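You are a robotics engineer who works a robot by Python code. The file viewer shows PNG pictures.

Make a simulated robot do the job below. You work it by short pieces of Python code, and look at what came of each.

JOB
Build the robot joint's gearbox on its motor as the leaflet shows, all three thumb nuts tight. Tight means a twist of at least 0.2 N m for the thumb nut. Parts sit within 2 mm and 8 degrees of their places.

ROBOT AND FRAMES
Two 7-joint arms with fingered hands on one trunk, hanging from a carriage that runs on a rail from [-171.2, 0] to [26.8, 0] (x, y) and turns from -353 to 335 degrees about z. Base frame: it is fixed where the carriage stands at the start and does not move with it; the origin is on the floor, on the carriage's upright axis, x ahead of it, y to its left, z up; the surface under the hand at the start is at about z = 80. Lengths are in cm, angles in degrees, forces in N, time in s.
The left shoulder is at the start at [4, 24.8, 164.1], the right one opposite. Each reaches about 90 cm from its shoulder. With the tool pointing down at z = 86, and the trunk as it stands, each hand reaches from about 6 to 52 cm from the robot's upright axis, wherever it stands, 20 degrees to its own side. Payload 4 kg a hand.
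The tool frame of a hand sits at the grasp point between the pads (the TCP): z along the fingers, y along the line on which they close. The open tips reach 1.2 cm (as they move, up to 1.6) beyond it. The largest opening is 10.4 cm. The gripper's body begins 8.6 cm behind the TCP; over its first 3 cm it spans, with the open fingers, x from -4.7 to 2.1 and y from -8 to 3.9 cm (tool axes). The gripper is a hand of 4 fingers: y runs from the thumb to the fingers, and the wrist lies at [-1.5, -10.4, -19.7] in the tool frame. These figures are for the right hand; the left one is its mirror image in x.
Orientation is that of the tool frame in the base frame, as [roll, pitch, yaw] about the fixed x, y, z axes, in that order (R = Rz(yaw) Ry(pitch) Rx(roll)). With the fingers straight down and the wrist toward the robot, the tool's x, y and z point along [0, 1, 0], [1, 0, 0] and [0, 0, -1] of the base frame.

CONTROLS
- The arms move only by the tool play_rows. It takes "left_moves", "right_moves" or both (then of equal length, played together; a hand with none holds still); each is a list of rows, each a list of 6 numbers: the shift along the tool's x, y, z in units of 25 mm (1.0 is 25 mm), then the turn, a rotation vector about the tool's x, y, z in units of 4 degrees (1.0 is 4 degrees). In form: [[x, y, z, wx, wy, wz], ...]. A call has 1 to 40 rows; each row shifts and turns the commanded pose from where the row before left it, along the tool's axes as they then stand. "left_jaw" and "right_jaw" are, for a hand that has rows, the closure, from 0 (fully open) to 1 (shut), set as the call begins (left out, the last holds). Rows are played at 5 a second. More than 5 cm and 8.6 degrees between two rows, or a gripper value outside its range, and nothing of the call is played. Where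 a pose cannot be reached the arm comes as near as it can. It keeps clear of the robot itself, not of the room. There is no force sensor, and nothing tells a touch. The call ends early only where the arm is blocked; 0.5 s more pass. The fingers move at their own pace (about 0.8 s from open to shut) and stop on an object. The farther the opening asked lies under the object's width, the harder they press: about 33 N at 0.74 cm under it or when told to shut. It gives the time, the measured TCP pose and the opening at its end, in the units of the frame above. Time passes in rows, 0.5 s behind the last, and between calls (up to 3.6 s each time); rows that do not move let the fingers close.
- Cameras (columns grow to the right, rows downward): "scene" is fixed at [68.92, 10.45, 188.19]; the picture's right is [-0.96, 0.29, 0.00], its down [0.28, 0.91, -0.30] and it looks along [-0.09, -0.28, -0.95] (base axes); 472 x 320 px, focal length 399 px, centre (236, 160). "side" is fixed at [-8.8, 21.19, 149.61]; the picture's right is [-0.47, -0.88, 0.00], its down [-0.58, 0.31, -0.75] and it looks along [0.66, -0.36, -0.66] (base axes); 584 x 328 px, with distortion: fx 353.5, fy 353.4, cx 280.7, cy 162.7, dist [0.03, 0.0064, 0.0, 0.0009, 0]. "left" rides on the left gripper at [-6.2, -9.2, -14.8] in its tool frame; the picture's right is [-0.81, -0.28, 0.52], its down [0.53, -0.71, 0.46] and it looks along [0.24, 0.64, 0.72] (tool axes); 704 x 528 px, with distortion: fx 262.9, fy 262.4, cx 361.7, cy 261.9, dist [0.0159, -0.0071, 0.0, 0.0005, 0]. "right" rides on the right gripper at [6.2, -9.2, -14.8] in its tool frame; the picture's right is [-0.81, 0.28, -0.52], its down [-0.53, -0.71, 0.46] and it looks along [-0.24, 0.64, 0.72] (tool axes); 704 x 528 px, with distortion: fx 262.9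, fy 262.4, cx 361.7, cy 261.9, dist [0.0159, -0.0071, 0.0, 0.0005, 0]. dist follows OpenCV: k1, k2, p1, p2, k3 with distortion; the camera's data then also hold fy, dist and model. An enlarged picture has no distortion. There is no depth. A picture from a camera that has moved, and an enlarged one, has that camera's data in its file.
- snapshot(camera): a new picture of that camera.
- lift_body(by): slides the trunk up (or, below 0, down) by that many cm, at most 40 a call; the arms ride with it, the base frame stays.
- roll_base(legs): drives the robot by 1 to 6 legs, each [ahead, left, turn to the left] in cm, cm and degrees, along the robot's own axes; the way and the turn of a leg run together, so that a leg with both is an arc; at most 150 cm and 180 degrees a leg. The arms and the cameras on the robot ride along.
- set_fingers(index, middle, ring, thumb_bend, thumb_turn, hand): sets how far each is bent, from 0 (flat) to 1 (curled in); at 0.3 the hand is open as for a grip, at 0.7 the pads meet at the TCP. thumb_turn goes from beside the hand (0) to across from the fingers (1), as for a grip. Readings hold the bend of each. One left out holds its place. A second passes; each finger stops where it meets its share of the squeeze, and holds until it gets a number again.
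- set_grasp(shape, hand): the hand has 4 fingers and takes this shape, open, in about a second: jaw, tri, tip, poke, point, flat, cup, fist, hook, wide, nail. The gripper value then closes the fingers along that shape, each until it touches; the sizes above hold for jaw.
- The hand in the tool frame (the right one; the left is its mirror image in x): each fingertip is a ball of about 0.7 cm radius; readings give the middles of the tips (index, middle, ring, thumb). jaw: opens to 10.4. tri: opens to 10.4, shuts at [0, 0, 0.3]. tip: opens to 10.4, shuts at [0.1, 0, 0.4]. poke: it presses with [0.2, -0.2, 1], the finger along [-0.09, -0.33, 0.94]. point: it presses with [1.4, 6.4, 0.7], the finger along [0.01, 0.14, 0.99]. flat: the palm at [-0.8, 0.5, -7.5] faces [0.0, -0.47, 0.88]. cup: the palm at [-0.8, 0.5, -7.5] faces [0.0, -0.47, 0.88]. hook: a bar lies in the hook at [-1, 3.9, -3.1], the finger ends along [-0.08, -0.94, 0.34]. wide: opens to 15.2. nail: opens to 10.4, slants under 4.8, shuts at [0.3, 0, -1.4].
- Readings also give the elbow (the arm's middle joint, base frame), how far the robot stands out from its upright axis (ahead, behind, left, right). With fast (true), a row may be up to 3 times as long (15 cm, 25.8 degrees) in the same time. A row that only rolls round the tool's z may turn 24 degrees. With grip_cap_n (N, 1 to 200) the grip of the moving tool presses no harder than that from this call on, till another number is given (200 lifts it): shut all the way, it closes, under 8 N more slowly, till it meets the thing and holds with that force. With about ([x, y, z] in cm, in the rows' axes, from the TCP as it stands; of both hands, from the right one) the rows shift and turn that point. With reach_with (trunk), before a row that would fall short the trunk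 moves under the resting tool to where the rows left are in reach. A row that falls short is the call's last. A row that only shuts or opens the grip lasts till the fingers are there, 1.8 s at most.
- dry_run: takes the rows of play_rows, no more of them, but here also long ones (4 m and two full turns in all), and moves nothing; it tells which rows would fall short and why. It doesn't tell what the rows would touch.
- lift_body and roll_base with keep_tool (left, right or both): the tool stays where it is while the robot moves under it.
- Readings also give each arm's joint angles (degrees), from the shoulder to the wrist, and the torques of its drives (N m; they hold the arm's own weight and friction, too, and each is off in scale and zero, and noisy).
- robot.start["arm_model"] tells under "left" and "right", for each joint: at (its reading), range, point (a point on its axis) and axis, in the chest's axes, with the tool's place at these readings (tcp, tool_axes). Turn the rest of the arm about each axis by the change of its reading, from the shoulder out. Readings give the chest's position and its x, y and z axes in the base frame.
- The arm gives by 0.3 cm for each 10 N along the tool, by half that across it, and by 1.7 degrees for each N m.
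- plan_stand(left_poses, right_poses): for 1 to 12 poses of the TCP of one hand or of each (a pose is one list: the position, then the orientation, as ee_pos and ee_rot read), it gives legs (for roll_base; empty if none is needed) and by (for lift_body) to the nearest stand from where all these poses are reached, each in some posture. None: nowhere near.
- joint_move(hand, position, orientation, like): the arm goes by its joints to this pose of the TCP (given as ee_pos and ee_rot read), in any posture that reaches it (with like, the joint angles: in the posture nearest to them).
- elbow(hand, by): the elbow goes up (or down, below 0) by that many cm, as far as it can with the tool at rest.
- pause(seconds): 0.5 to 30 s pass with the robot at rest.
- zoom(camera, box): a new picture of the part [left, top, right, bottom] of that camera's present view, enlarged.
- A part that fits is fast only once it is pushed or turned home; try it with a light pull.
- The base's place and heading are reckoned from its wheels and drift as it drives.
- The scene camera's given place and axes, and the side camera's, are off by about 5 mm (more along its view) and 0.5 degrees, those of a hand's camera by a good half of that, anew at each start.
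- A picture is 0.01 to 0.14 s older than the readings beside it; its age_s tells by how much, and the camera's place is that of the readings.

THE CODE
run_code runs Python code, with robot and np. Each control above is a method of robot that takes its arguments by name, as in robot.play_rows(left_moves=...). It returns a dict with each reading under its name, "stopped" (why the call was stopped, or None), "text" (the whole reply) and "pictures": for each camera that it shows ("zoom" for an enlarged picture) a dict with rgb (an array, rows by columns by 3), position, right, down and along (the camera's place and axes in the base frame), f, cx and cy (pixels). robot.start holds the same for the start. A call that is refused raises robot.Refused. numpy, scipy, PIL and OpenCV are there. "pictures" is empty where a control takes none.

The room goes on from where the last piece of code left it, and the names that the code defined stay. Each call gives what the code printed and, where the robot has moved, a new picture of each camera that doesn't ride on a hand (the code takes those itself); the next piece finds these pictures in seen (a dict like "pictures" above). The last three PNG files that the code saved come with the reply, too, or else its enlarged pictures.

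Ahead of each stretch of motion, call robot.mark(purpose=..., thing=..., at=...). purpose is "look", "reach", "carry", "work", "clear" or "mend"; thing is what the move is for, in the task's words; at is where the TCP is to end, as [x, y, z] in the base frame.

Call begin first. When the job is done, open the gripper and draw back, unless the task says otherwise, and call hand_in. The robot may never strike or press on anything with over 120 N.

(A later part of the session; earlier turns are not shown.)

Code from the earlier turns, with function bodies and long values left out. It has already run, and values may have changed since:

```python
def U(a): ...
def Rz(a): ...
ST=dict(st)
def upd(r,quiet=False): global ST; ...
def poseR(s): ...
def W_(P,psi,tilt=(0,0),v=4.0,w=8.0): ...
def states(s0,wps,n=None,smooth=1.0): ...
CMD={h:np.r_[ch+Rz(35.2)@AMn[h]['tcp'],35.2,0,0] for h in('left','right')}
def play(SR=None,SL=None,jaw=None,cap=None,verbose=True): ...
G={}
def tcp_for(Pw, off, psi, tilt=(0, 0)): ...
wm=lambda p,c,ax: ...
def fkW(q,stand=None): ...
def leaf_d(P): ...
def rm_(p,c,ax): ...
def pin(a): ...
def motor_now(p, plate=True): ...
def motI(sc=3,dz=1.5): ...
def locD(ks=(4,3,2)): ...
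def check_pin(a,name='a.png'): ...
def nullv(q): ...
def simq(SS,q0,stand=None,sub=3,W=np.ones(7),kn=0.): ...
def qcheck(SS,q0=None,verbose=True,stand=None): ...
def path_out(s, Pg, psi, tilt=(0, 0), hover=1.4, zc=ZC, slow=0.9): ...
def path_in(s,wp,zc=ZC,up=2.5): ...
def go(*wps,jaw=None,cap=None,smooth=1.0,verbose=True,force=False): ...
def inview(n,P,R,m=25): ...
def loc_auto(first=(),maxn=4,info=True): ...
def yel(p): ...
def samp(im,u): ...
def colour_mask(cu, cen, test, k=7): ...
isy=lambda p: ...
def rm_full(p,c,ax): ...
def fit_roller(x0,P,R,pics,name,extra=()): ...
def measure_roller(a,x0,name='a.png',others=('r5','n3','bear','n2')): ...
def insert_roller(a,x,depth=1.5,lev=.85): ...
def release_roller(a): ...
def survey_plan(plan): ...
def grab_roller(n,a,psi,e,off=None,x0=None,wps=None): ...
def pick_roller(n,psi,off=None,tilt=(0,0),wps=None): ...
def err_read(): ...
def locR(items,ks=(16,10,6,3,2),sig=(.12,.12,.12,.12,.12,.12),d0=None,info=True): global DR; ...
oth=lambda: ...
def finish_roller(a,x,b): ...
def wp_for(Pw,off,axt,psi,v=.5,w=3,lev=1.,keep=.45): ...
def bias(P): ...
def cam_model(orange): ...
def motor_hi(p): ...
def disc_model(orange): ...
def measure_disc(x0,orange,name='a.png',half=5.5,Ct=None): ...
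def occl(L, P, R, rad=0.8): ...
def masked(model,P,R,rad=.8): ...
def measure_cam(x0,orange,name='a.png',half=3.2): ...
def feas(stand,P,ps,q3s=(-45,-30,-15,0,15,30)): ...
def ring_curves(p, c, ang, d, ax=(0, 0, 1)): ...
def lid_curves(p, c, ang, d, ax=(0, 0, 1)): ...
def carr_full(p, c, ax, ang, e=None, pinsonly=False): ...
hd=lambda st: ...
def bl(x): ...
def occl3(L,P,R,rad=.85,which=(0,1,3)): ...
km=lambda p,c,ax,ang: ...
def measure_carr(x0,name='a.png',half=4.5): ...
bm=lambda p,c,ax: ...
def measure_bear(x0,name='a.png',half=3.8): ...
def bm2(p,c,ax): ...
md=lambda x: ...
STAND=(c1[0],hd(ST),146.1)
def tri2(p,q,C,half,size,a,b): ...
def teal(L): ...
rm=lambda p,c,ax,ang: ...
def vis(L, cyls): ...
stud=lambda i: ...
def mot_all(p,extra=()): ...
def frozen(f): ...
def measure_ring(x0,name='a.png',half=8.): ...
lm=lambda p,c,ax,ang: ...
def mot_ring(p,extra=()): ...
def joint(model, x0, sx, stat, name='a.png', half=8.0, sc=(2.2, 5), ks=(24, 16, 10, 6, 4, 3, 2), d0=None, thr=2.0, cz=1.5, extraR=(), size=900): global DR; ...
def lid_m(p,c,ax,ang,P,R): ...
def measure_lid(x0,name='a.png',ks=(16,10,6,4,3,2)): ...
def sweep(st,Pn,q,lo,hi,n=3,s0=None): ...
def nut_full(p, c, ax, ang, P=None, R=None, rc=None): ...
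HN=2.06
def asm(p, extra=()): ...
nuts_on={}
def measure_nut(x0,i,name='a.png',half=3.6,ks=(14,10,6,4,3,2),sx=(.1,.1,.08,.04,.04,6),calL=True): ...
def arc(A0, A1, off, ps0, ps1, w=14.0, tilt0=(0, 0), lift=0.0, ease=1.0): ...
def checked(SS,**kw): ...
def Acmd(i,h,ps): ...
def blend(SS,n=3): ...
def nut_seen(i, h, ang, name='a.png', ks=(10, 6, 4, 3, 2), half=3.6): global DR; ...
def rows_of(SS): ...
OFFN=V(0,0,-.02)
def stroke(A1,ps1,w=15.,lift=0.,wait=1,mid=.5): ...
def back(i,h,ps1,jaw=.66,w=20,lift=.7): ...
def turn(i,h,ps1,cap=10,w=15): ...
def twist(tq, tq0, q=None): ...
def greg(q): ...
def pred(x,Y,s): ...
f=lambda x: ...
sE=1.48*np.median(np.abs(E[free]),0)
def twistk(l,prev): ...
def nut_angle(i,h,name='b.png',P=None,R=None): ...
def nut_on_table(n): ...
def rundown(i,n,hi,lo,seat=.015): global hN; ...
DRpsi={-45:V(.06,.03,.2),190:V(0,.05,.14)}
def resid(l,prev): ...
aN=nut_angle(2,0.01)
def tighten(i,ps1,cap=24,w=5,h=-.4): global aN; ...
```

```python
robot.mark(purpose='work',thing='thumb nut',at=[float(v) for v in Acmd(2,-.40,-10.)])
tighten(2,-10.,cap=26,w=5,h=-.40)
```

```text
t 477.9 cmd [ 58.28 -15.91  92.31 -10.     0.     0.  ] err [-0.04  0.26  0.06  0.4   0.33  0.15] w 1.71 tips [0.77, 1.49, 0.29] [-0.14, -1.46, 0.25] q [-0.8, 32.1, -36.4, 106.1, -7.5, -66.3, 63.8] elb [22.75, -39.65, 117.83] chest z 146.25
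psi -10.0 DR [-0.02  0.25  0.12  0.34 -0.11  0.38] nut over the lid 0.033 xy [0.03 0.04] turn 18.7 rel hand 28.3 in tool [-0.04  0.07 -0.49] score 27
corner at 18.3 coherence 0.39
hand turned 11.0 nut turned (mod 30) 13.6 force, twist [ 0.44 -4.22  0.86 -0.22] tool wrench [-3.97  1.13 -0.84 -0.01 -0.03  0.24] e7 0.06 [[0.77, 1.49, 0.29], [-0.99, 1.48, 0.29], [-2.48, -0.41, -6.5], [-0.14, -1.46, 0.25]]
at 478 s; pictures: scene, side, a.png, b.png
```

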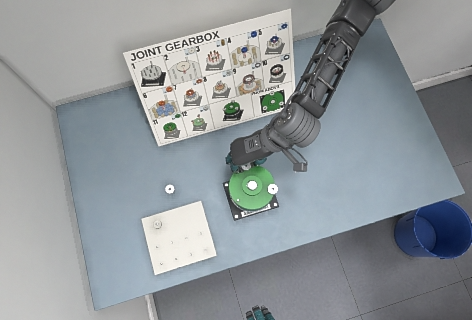

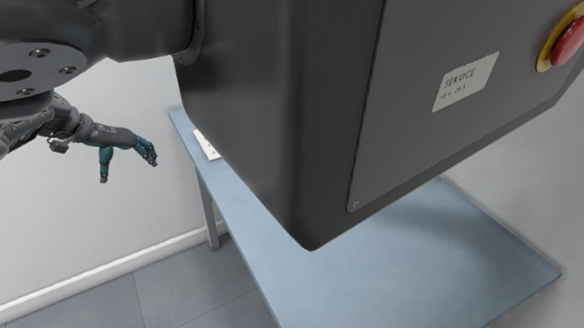

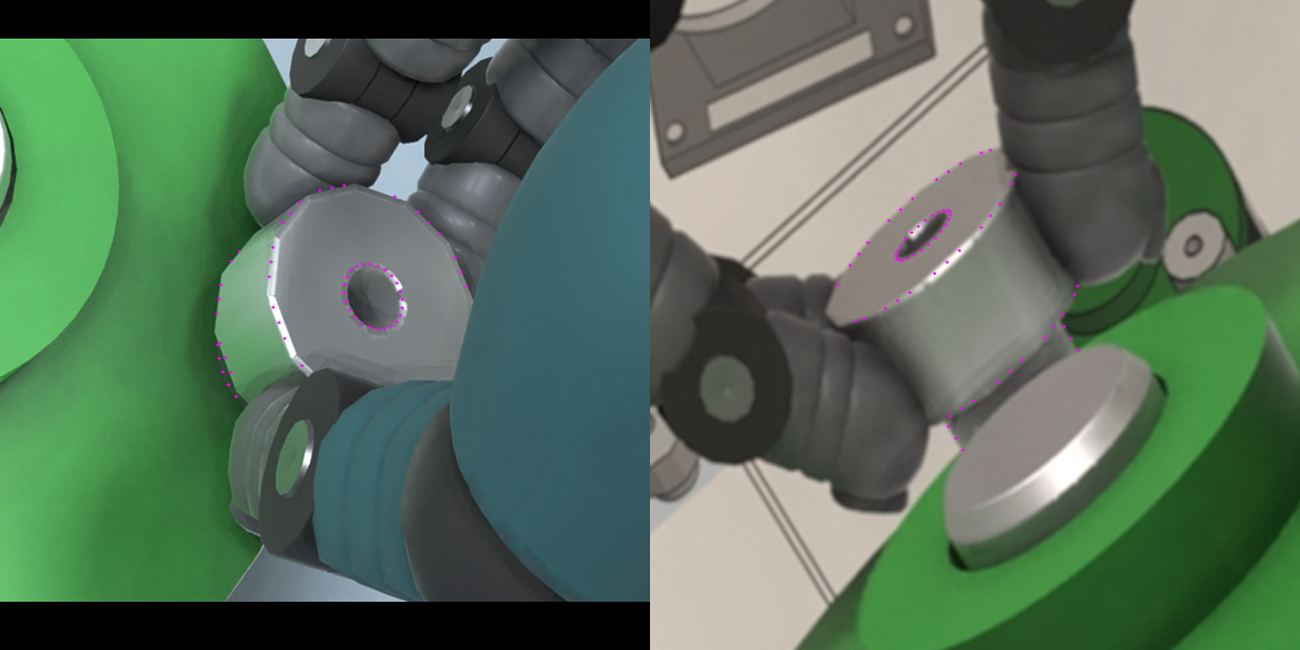

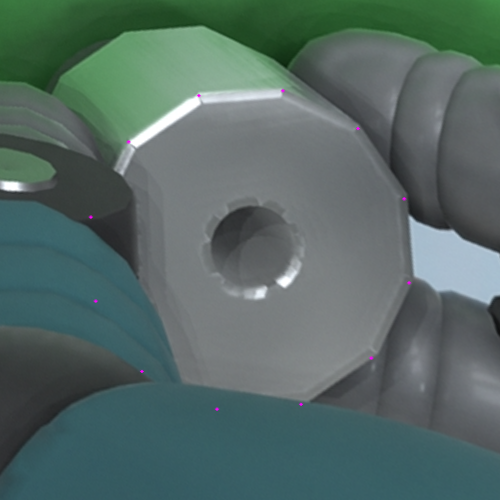

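```python
DRpsi[-45]=np.array([.04,.12,.15])
robot.mark(purpose='work',thing='thumb nut',at=[float(v) for v in Acmd(2,-.40,-30.)])
tighten(2,-30.,cap=26,w=6,h=-.40)
```

```text
t 479.2 cmd [ 58.27 -15.9   92.32 -30.     0.     0.  ] err [-0.21 -0.07  0.05  0.2  -0.28  0.51] w 1.53 tips [0.84, 1.61, 0.43] [-0.23, -1.56, 0.19] q [-0.7, 23.3, -34.2, 103.3, -16.9, -79.5, 76.3] elb [22.13, -34.91, 115.7] chest z 146.16
psi -30.0 DR [-0.15 -0.1   0.14 -0.48  0.45  0.13] nut over the lid 0.025 xy [ 0.04 -0.  ] turn 16.6 rel hand 16.4 in tool [ 0.32  0.06 -0.46] score 33
corner at 18.8 coherence 0.47
hand turned 20.0 nut turned (mod 30) -0.5 force, twist [ 3.3   1.17 -1.39 -0.17] tool wrench [2.65 2.37 1.31 0.03 0.   0.16] e7 0.23 [[0.84, 1.61, 0.43], [-1.03, 1.0, 0.24], [-2.48, -0.41, -6.5], [-0.23, -1.56, 0.19]]
at 479 s; pictures: scene, side, a.png, b.png
```

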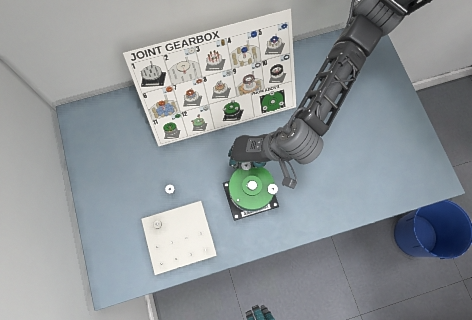

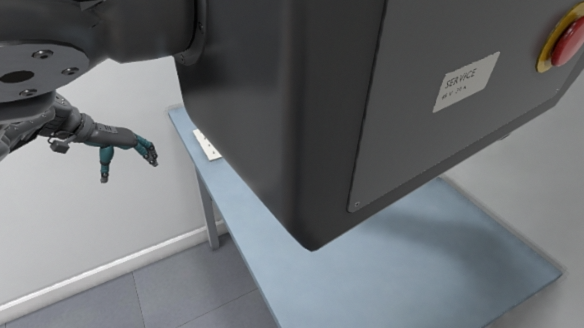

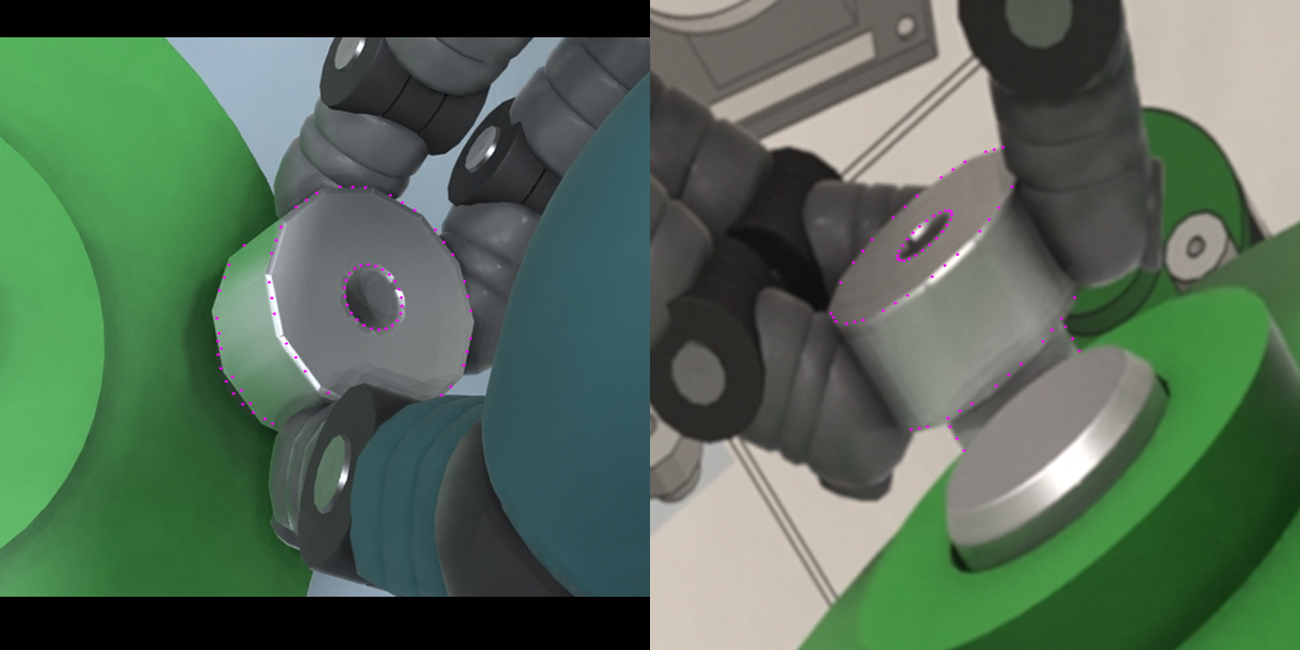

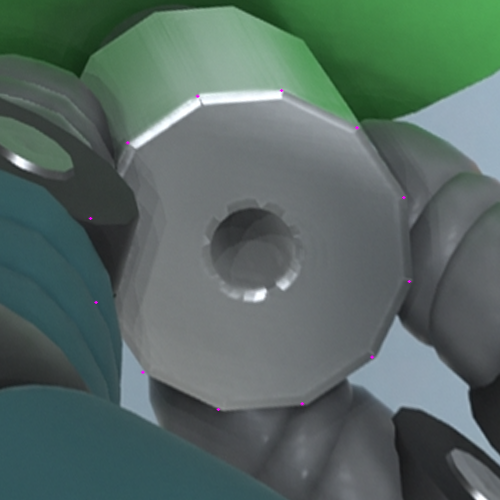

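```python
DRpsi[0]=np.array([.0,.13,.15])
robot.mark(purpose='work',thing='thumb nut',at=[float(v) for v in Acmd(2,-.40,10.)])
back(2,-.40,10.,w=14,lift=.1)
nut_seen(2,0.015,None); aN=nut_angle(2,0.01)
```

```text
t 481.7 cmd [ 58.3  -15.89  92.32  10.     0.     0.  ] err [ 0.13  0.08  0.26 -0.2  -0.35  0.24] w 3.5 tips [0.88, 2.5, 0.44] [-0.07, -2.66, 0.34] q [2.1, 40.7, -40.1, 106.7, 4.4, -54.1, 49.3] elb [24.18, -43.52, 120.51] chest z 146.3
psi 10.0 DR [ 0.1   0.1   0.23 -0.18  0.13 -0.1 ] nut over the lid 0.023 xy [0.04 0.04] turn 19.8 rel hand 9.9 in tool [ 0.09 -0.04 -0.36] score 43
corner at 20.6 coherence 0.53
at 482 s; pictures: scene, side, a.png, b.png
```

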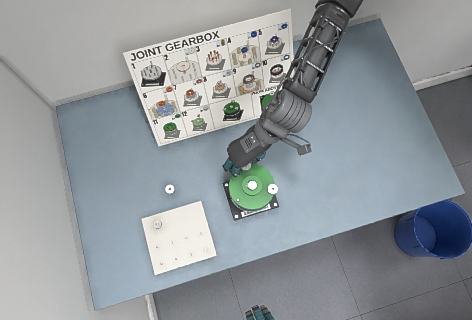

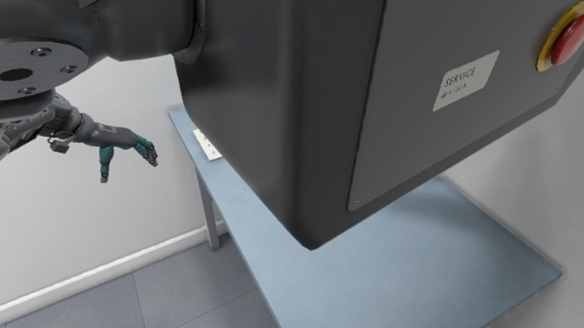

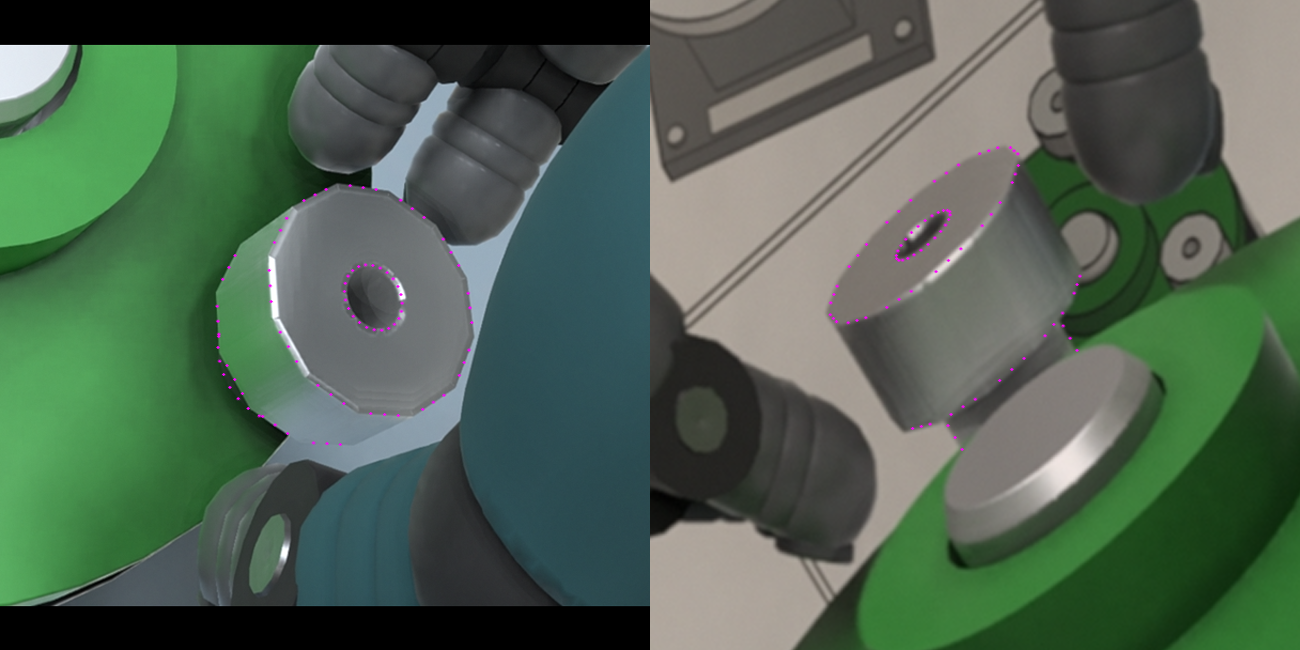

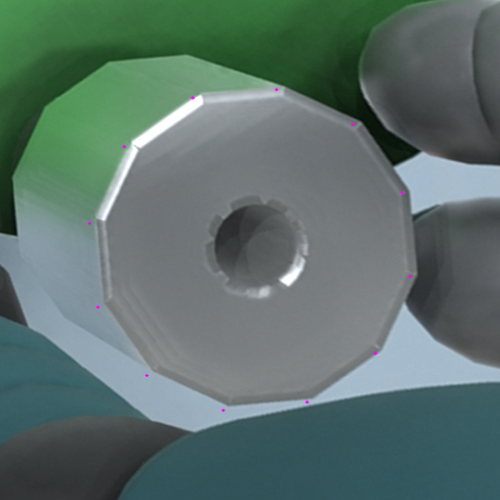

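```python
def tighten(i,ps1,cap=24,w=5,h=-.4,pre=(0,0,0)):
    global aN
    prev=ST; s=CMD['right'].copy(); ps0=s[3]; op=ST['right_gripper_width']>=2.5; s1=s+np.r_[pre,0,0,0]
    SS=states(s1,[W_(Acmd(i,h,ps1)+[0,0,OFFN[2]],ps1,w=w)],smooth=.3)
    if op: SS=np.r_[[s,s1],SS]
    checked(SS,jaw=1.0,cap=cap)
    h2,_,o=nut_seen(i,0.01,None); a1=nut_angle(i,0.01)
    e,J=resid(ST,prev); pr=np.array([20,20,20,.05,.05,1.]); A=np.r_[J/sE[:,None],np.diag(1/pr)]; x=np.linalg.lstsq(A,np.r_[e/sE,np.zeros(6)],rcond=None)[0]
    print('hand turned',ps0-ps1,'nut turned (mod 30)',round((aN-a1+3)%30-3,1),'force, twist',np.round(twistk(ST,prev),2),'tool wrench',np.round(x,2),'e7',round(e[6],2),ST['right_fingertips']); aN=a1
robot.mark(purpose='work',thing='thumb nut',at=[float(v) for v in Acmd(2,-.50,-12.)])
tighten(2,-12.,cap=35,w=5,h=-.50,pre=(0,0.02,-.1))
```

```text
t 483.6 cmd [ 58.28 -15.87  92.22 -12.     0.     0.  ] err [ 0.05  0.17  0.08 -0.4  -0.05  0.22] w 1.37 tips [0.75, 1.53, 0.42] [-0.31, -1.59, 0.23] q [-1.2, 30.3, -35.5, 105.6, -9.6, -68.0, 65.1] elb [22.25, -38.62, 117.17] chest z 146.3
psi -12.0 DR [ 0.06  0.03  0.15 -0.09 -0.15 -0.46] nut over the lid 0.02 xy [0.04 0.  ] turn 18.3 rel hand 0.8 in tool [ 0.1  -0.03 -0.54] score 27
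corner at 19.6 coherence 0.36
hand turned 22.0 nut turned (mod 30) 1.0 force, twist [-0.55  2.15  0.5   0.02] tool wrench [ 1.89 -0.98 -0.54  0.01  0.02 -0.03] e7 0.05 [[0.75, 1.53, 0.42], [-0.97, 1.17, 0.38], [-2.54, -0.61, -6.47], [-0.31, -1.59, 0.23]]
at 484 s; pictures: scene, side, a.png, b.png
```

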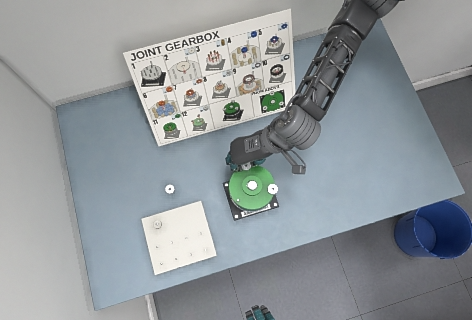

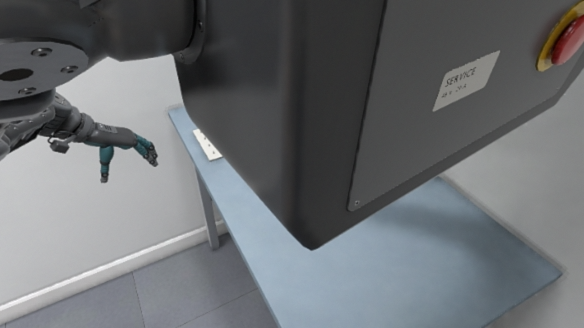

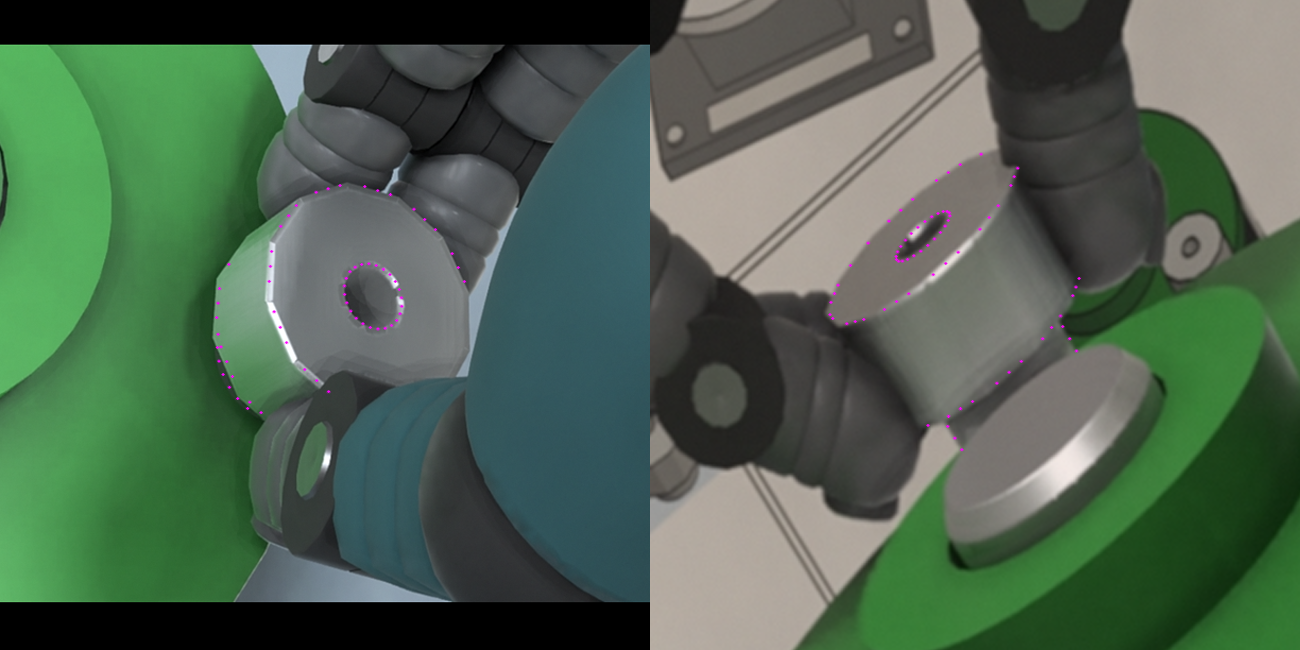

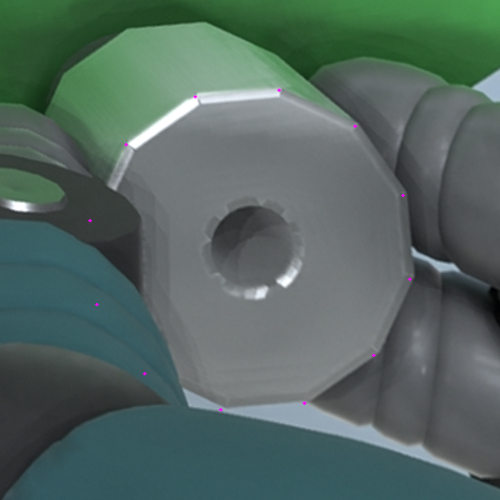

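```python
DRpsi[-45]=np.array([.02,.02,.15]); DRpsi[0]=np.array([.0,.08,.15])
robot.mark(purpose='work',thing='thumb nut',at=[float(v) for v in Acmd(2,-.50,-27.)])
tighten(2,-27.,cap=35,w=5,h=-.50)
```

```text
t 484.9 cmd [ 58.28 -15.79  92.22 -27.     0.     0.  ] err [-0.2  -0.09  0.07 -0.   -0.09  0.49] w 1.19 tips [1.36, 1.52, 0.44] [-0.49, -1.2, 0.11] q [-1.2, 24.2, -34.2, 103.7, -16.1, -77.4, 74.5] elb [22.03, -35.63, 115.99] chest z 146.2
psi -27.0 DR [-0.29 -0.1   0.08 -0.14  0.44 -0.09] nut over the lid 0.019 xy [0.03 0.  ] turn -6.5 rel hand 20.6 in tool [ 0.28  0.23 -0.62] score 31
corner at 19.5 coherence 0.46
hand turned 15.0 nut turned (mod 30) 0.1 force, twist [ 5.02  5.39 -0.7   0.07] tool wrench [ 7.05  2.04  0.62  0.01  0.01 -0.08] e7 0.21 [[1.36, 1.52, 0.44], [-1.04, 1.1, 0.28], [-2.55, -0.46, -6.53], [-0.49, -1.2, 0.11]]
at 485 s; pictures: scene, side, a.png, b.png
```

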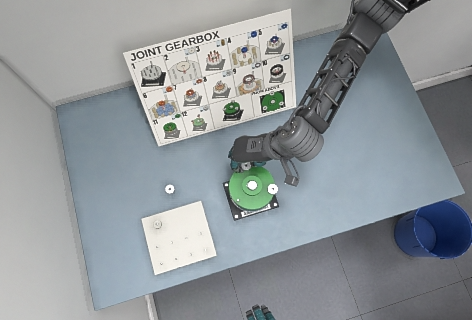

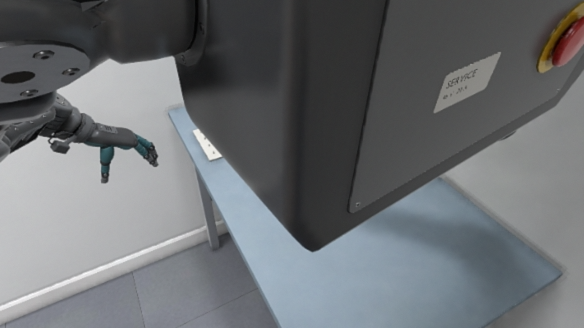

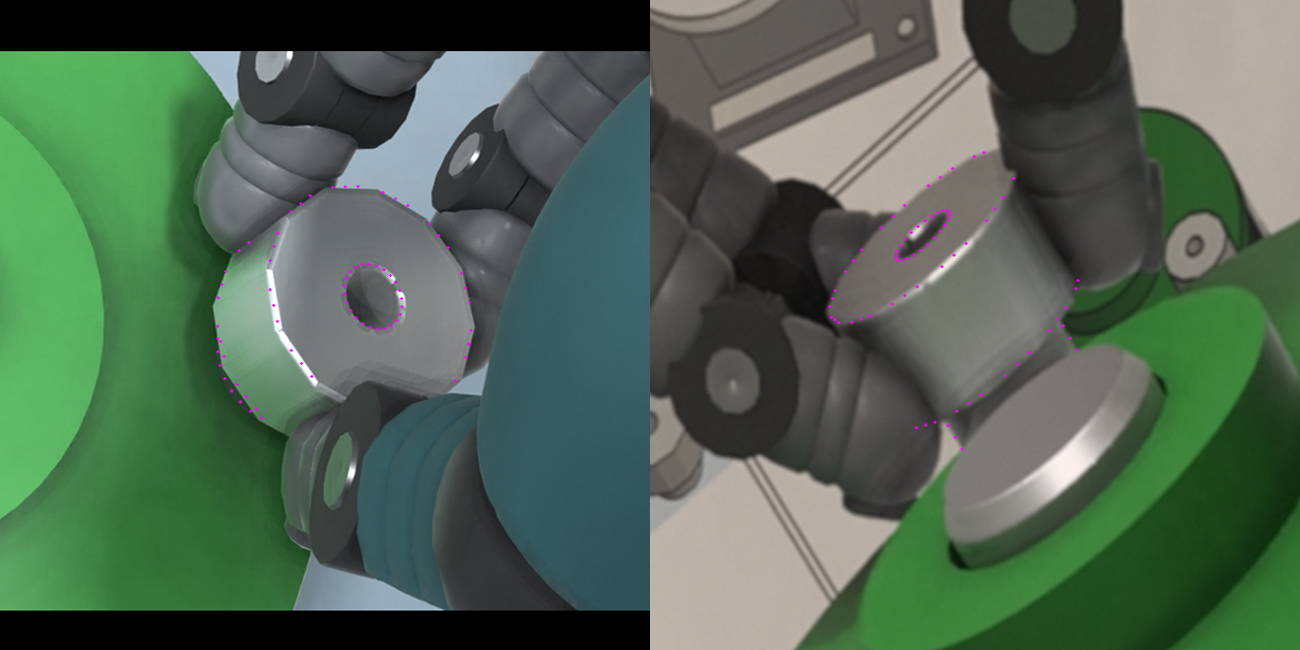

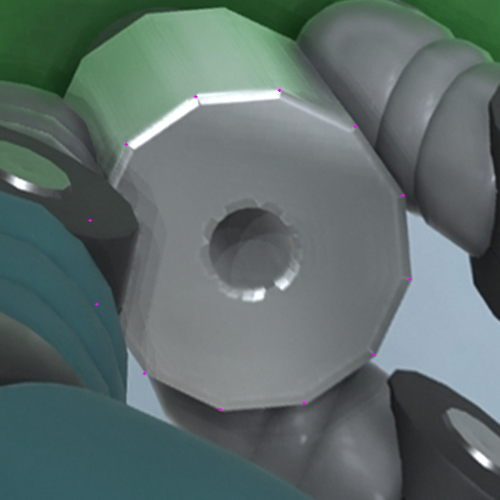

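```python
DRpsi[0]=np.array([.05,.06,.18]); DRpsi[35]=np.array([.02,.12,.15]); DRpsi[-45]=np.array([.02,.0,.18])
OFFN=np.array([-.47,0,-.02])
robot.mark(purpose='mend',thing='thumb nut',at=[float(v) for v in Acmd(2,-.36,12.)-poseR(np.r_[0,0,0,12.,0,0])@OFFN])
checked(stroke(Acmd(2,-.36,12.),12.,14,.1),jaw=.66,cap=24)
nut_seen(2,0.015,None); aN=nut_angle(2,0.01); print(ST['right_bend'],ST['right_fingertips'])
```

```text
t 487.4 cmd [ 58.16 -15.37  92.34  12.     0.     0.  ] err [-0.11  0.31  0.13 -0.1  -0.29 -0.06] w 3.7 tips [0.85, 2.51, 0.41] [-0.04, -2.59, 0.26] q [2.2, 40.6, -40.4, 106.8, 4.8, -53.1, 47.5] elb [24.17, -43.51, 120.35] chest z 146.12
psi 12.0 DR [ 0.03  0.22  0.16 -0.17 -0.39 -0.18] nut over the lid 0.015 xy [0.04 0.01] turn 22.1 rel hand 10.3 in tool [-0.61  0.04 -0.4 ] score 30
corner at 20.2 coherence 0.56
[0.56, 0.56, 0.95, 0.56, 1.0] [[0.85, 2.51, 0.41], [-0.85, 2.52, 0.41], [-2.45, -0.71, -5.53], [-0.04, -2.59, 0.26]]
at 487 s; pictures: scene, side, a.png, b.png
```

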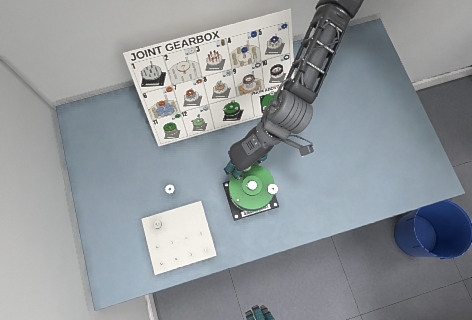

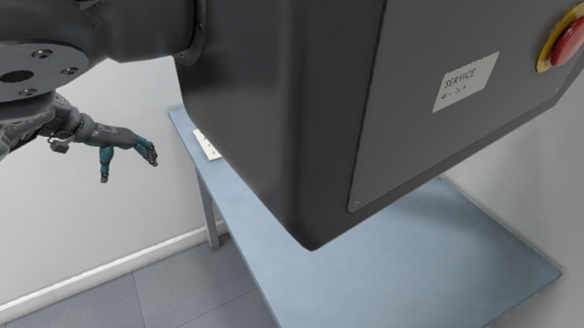

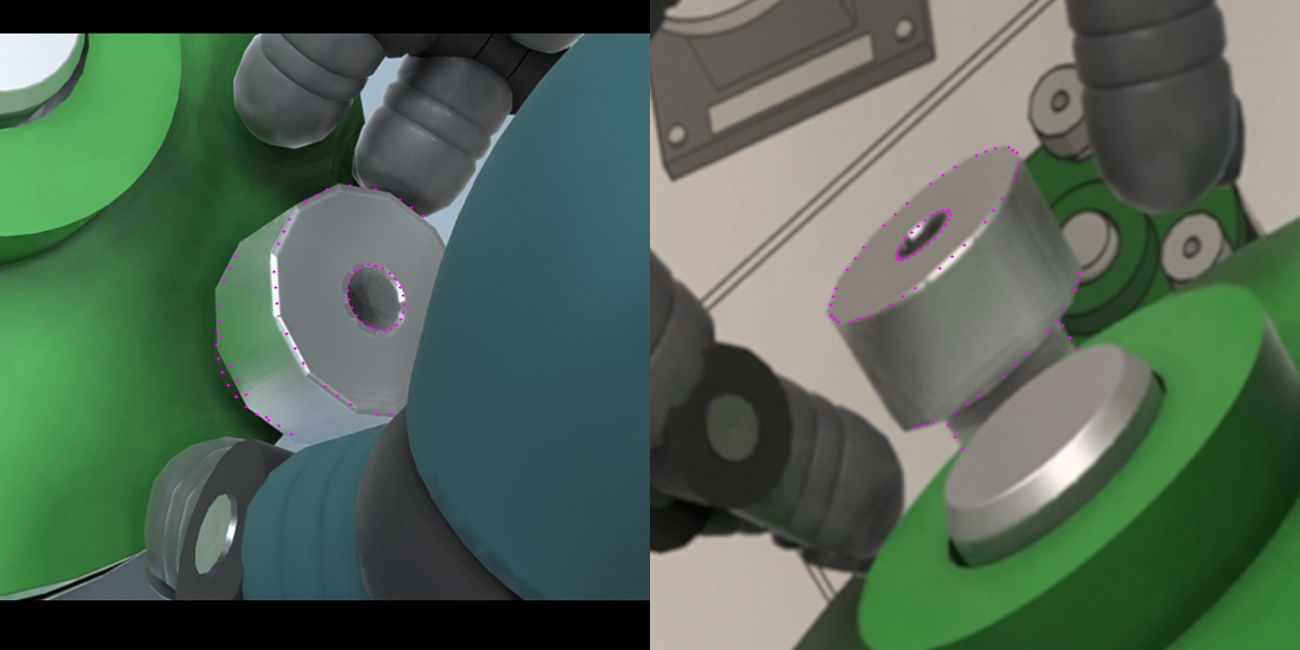

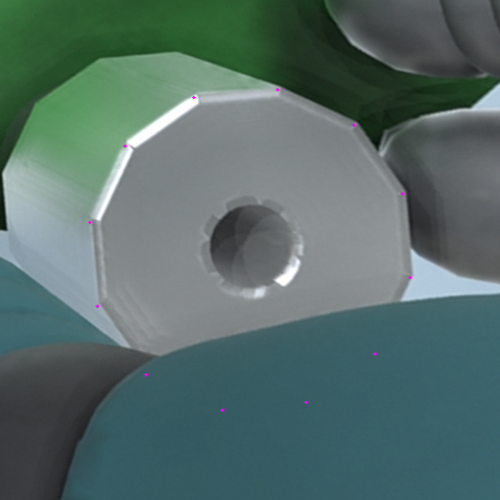

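```python
def wrench(prev):
    e,J=resid(ST,prev); pr=np.array([20,20,20,.05,.05,1.]); A=np.r_[J/sE[:,None],np.diag(1/pr)]; x=np.linalg.lstsq(A,np.r_[e/sE,np.zeros(6)],rcond=None)[0]
    return x,e[6]
def report(i,prev):
    global aN
    h2,_,o=nut_seen(i,0.01,None); a1=nut_angle(i,0.01); x,e7=wrench(prev)
    Mn=x[5]-(o[0]*x[1]-o[1]*x[0])/100
    print('nut turned (mod 30)',round((aN-a1+3)%30-3,1),'tool wrench',np.round(x,2),'about the nut',round(Mn,2),'e7',round(e7,2),ST['right_fingertips'],ST['right_bend']); aN=a1
d=-.16*U(12+90)
for k in (0,35): DRpsi[k]=DRpsi[k]-d*.8
s=CMD['right'].copy(); s1=s+np.r_[d,0,0,0]
robot.mark(purpose='work',thing='thumb nut',at=[float(v) for v in s1[:3]])
play(np.array([s,s1]))
prev=ST
r=upd(robot.set_fingers(middle=.8,thumb_bend=.8,hand='right')); print(r['clock'],r['right_ee_pos'],r['stopped'])
report(2,prev)
```

```text
t 487.9 cmd [ 58.19 -15.52  92.34  12.     0.     0.  ] err [ 0.12  0.07  0.21 -0.2  -0.22  0.06] w 3.7 tips [0.85, 2.51, 0.41] [-0.04, -2.59, 0.26] q [2.1, 40.8, -40.2, 106.7, 5.1, -53.0, 47.5] elb [23.82, -43.42, 120.24] chest z 146.12
488.8 [57.88, -15.48, 92.25] None
psi 12.0 DR [-0.25  0.06  0.08 -0.24 -0.06 -0.03] nut over the lid 0.019 xy [0.04 0.03] turn -11.2 rel hand 6.8 in tool [-0.33  0.33 -0.49] score 26
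corner at 20.3 coherence 0.52
nut turned (mod 30) -0.1 tool wrench [ 0.4   6.19  1.34 -0.    0.01  0.07] about the nut 0.09 e7 0.15 [[0.85, 2.51, 0.41], [-1.11, 1.86, 0.17], [-2.45, -0.71, -5.53], [0.16, -1.19, 0.35]] [0.56, 0.62, 0.95, 0.64, 1.0]
at 489 s; pictures: scene, side, a.png, b.png
```

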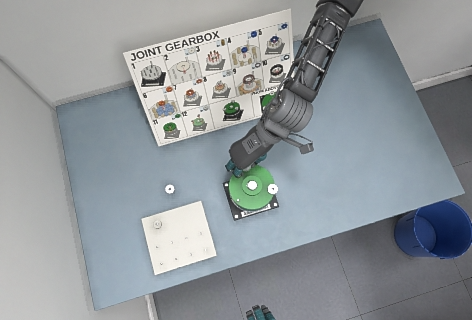

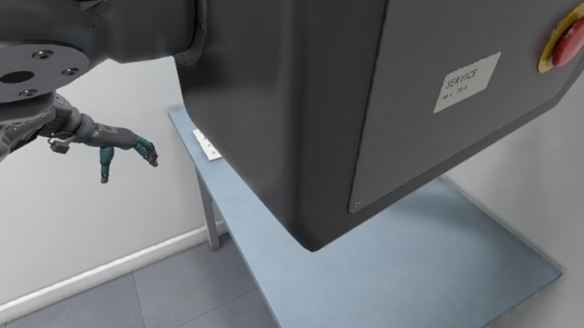

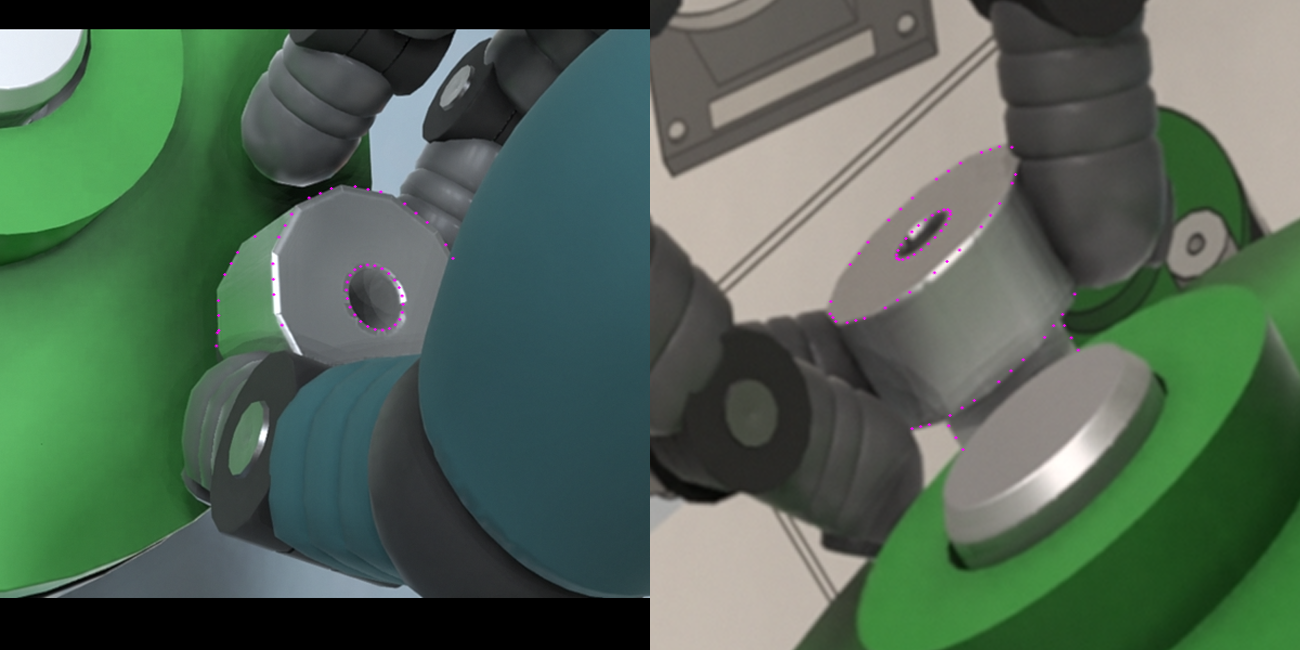

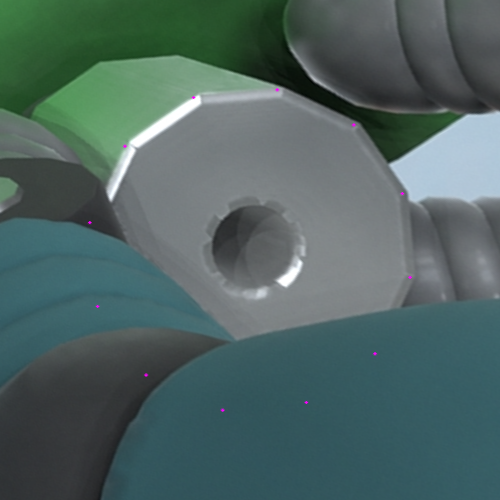

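```python
def about(i,dps,w=5,dv=(0,0,0)):
    s=CMD['right'].copy(); c=Acmd(i,0,s[3]); c[2]=s[2]; n=int(np.ceil(abs(dps)/w))
    return np.array([np.r_[c+Rz(dps*k/n)@(s[:3]-c)+np.array(dv)*k/n,s[3]+dps*k/n,0,0] for k in range(n+1)])
SS=about(2,-14.); print(np.round(SS,2))
robot.mark(purpose='work',thing='thumb nut',at=[float(v) for v in SS[-1][:3]])
prev=ST; checked(SS); report(2,prev)
```

```text
[[ 58.19 -15.52  92.34  12.     0.     0.  ]
 [ 58.22 -15.52  92.34   7.33   0.     0.  ]
 [ 58.26 -15.51  92.34   2.67   0.     0.  ]
 [ 58.3  -15.51  92.34  -2.     0.     0.  ]]
t 489.8 cmd [ 58.3  -15.51  92.34  -2.     0.     0.  ] err [-0.51 -0.07  0.05  0.2  -0.29  0.41] w 2.2 tips [0.85, 2.51, 0.41] [-0.1, -1.21, 0.21] q [-0.1, 35.4, -37.9, 107.0, -3.7, -62.2, 58.5] elb [23.06, -41.34, 118.55] chest z 146.2
psi -2.0 DR [-0.45 -0.05  0.05 -0.2   0.15  0.29] nut over the lid 0.016 xy [0.04 0.04] turn 18.6 rel hand 20.4 in tool [-0.13  0.49 -0.51] score 29
corner at 19.0 coherence 0.47
nut turned (mod 30) 1.3 tool wrench [ 3.2   8.18  1.56 -0.02 -0.01  0.01] about the nut 0.04 e7 0.22 [[0.85, 2.51, 0.41], [-1.18, 1.79, 0.22], [-2.45, -0.71, -5.53], [-0.1, -1.21, 0.21]] [0.56, 0.63, 0.95, 0.65, 1.0]
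at 490 s; pictures: scene, side, a.png, b.png
```

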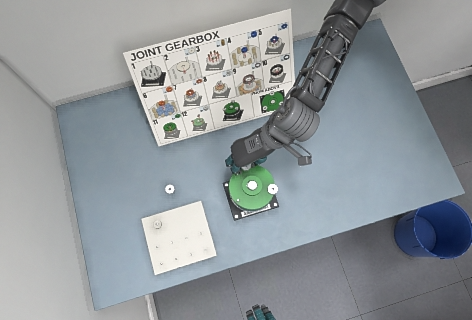

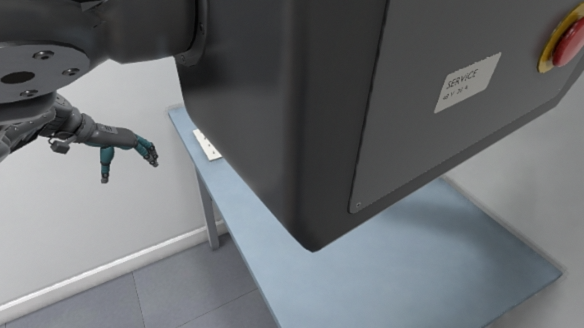

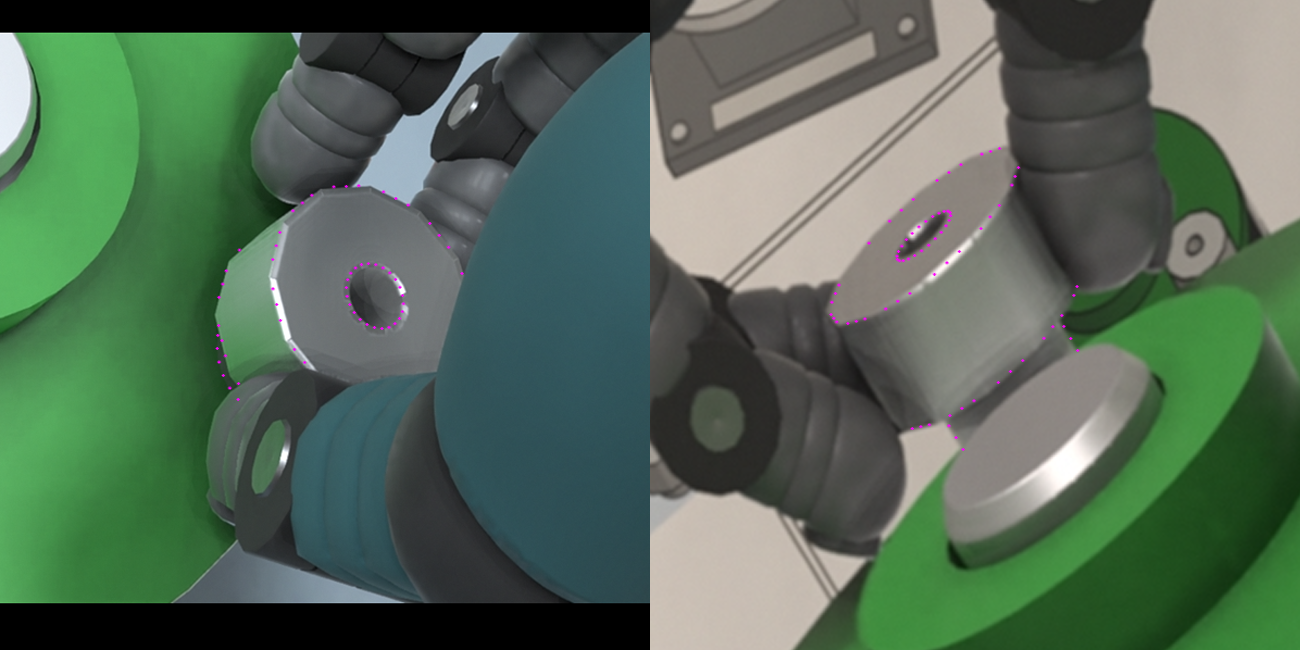

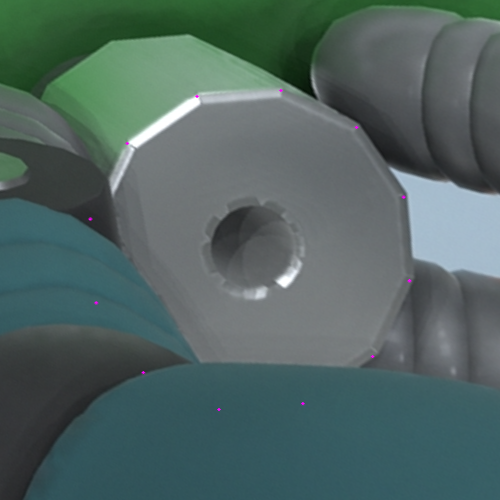

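```python
print(G['n1'],STAND)
OFFN=np.array([0,0,-.02])
n=G['n1'][:3]
for ps in (-20,-10,0,10,20):
    Pg=tcp_for(n,(-.05,-.08,-.12),ps); s=CMD['right']
    SS=states(s,[W_(s[:3]+[0,0,2.6],s[3],v=1.2),W_(s[:3]+(Pg-s[:3])*[.5,.5,0]+[0,0,1.5],ps,v=3.5,w=6),W_(Pg+[0,0,1.8],ps,v=3)],smooth=1.)
    Q,e=simq(SS,ST['right_joint angles'],kn=.01); print(ps,len(SS),np.round(Q[-1]),np.round(np.max(e),2),np.round(fkW(Q[-1])[2][3],1)); print(robot.dry_run(right_moves=rows_of(SS))['text'][:150])
```

```text
[ 79.17836691 -18.3605012   82.09135955   8.91647306] (np.float64(11.86), np.float64(6.638205823736681), 146.1)
-20 14 [ 36.   9. -37.  35.  -7. -40.  63.] 0.01 [ 39.8 -25.1 121.2]
every row is in reach
right fingertips at the last pose, as now bent (base frame): [[81.9, -18.3, 83.4], [80.5, -20.0, 83.6], [77.7, -20.4, 89.4], [78
-10 14 [ 35.  12. -39.  38.   2. -35.  51.] 0.01 [ 39.4 -26.8 121. ]
every row is in reach
right fingertips at the last pose, as now bent (base frame): [[81.9, -17.9, 83.4], [80.8, -19.7, 83.6], [78.1, -20.6, 89.4], [78
0 14 [ 35.  15. -42.  38.  14. -30.  36.] 0.01 [ 39.5 -28.1 121.3]
every row is in reach
right fingertips at the last pose, as now bent (base frame): [[81.7, -17.4, 83.4], [81.0, -19.4, 83.6], [78.5, -20.8, 89.4], [78
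10 14 [ 37.  17. -46.  37.  31. -26.  17.] 0.01 [ 40.1 -29.1 122. ]
every row is in reach
right fingertips at the last pose, as now bent (base frame): [[81.5, -17.0, 83.4], [81.2, -19.1, 83.6], [79.0, -20.9, 89.4], [78
20 14 [ 39.  18. -51.  32.  54. -23.  -9.] 0.0 [ 41.1 -29.2 122.9]
every row is in reach
right fingertips at the last pose, as now bent (base frame): [[81.2, -16.6, 83.4], [81.2, -18.7, 83.6], [79.4, -20.8, 89.3], [78
at 490 s; pictures: scene, side
```

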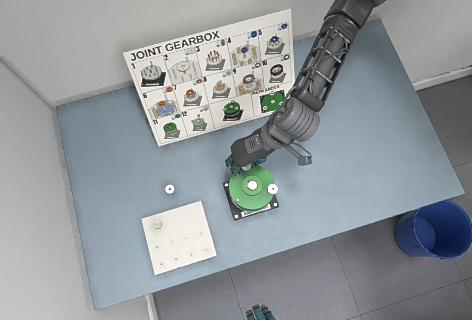

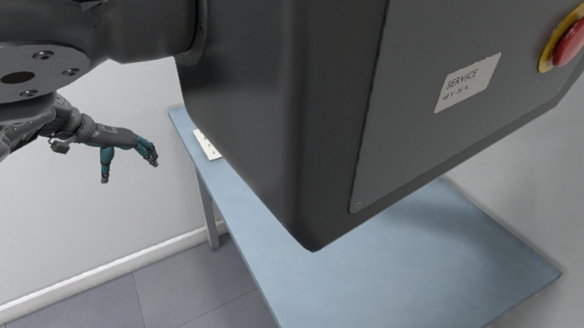

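```python
nuts_on[2]=HN
ps=-6.; Pg=tcp_for(n,(-.05,-.08,-.12),ps); s=CMD['right'].copy()
SS=states(s,[W_(s[:3]+[0,0,2.7],s[3],v=1.3),W_(s[:3]+(Pg-s[:3])*[.45,.45,0]+[0,0,2.2],ps,v=3.5,w=6),W_(Pg+[0,0,3.5],ps,v=3.5),W_(Pg+[0,0,1.8],ps,v=1.5)],smooth=.8)
SS=np.r_[SS[:1],SS]; print(np.round(SS[:,:4],1))
robot.mark(purpose='reach',thing='thumb nut',at=[float(v) for v in Pg])
checked(SS,jaw=.64,cap=6); print(ST['right_shape'],ST['right_bend'])
P,R=nut_on_table('n1')
```

```text
[[ 58.3 -15.5  92.3  -2. ]
 [ 58.3 -15.5  92.3  -2. ]
 [ 58.3 -15.5  92.7  -2. ]
 [ 58.3 -15.5  93.8  -2. ]
 [ 59.1 -15.6  94.8  -2.4]
 [ 61.9 -16.   94.8  -3.5]
 [ 65.3 -16.5  94.7  -5. ]
 [ 68.4 -16.9  93.8  -5.9]
 [ 71.2 -17.3  91.8  -6. ]
 [ 73.8 -17.6  89.7  -6. ]
 [ 76.5 -18.   87.6  -6. ]
 [ 78.6 -18.3  85.7  -6. ]
 [ 79.3 -18.4  84.2  -6. ]
 [ 79.3 -18.4  83.8  -6. ]]
t 493.4 cmd [ 79.26 -18.39  83.77  -6.     0.     0.  ] err [-0.15 -0.04  0.14 -0.   -0.16  0.42] w 3.68 tips [0.92, 2.6, 0.41] [-0.05, -2.73, 0.26] q [34.4, 12.7, -38.1, 37.9, 5.4, -33.8, 44.0] elb [39.3, -27.1, 121.21] chest z 146.21
tri [0.55, 0.56, 0.95, 0.56, 1.0]
  n 63 of 73 med 0.37 inl 0.79 sd [0.013 0.011 0.026 0.096 0.096 0.099]
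DR [-0.005 -0.029  0.037 -0.161  0.413  0.   ] from readings [-0.19 -0.06  0.19 -0.16  0.42 -0.  ]
nut in tool [-0.01 -0.07  1.72] [[0.92, 2.6, 0.41], [-0.92, 2.64, 0.4], [-2.45, -0.71, -5.53], [-0.05, -2.73, 0.26]]
at 493 s; pictures: scene, side, a.png
```

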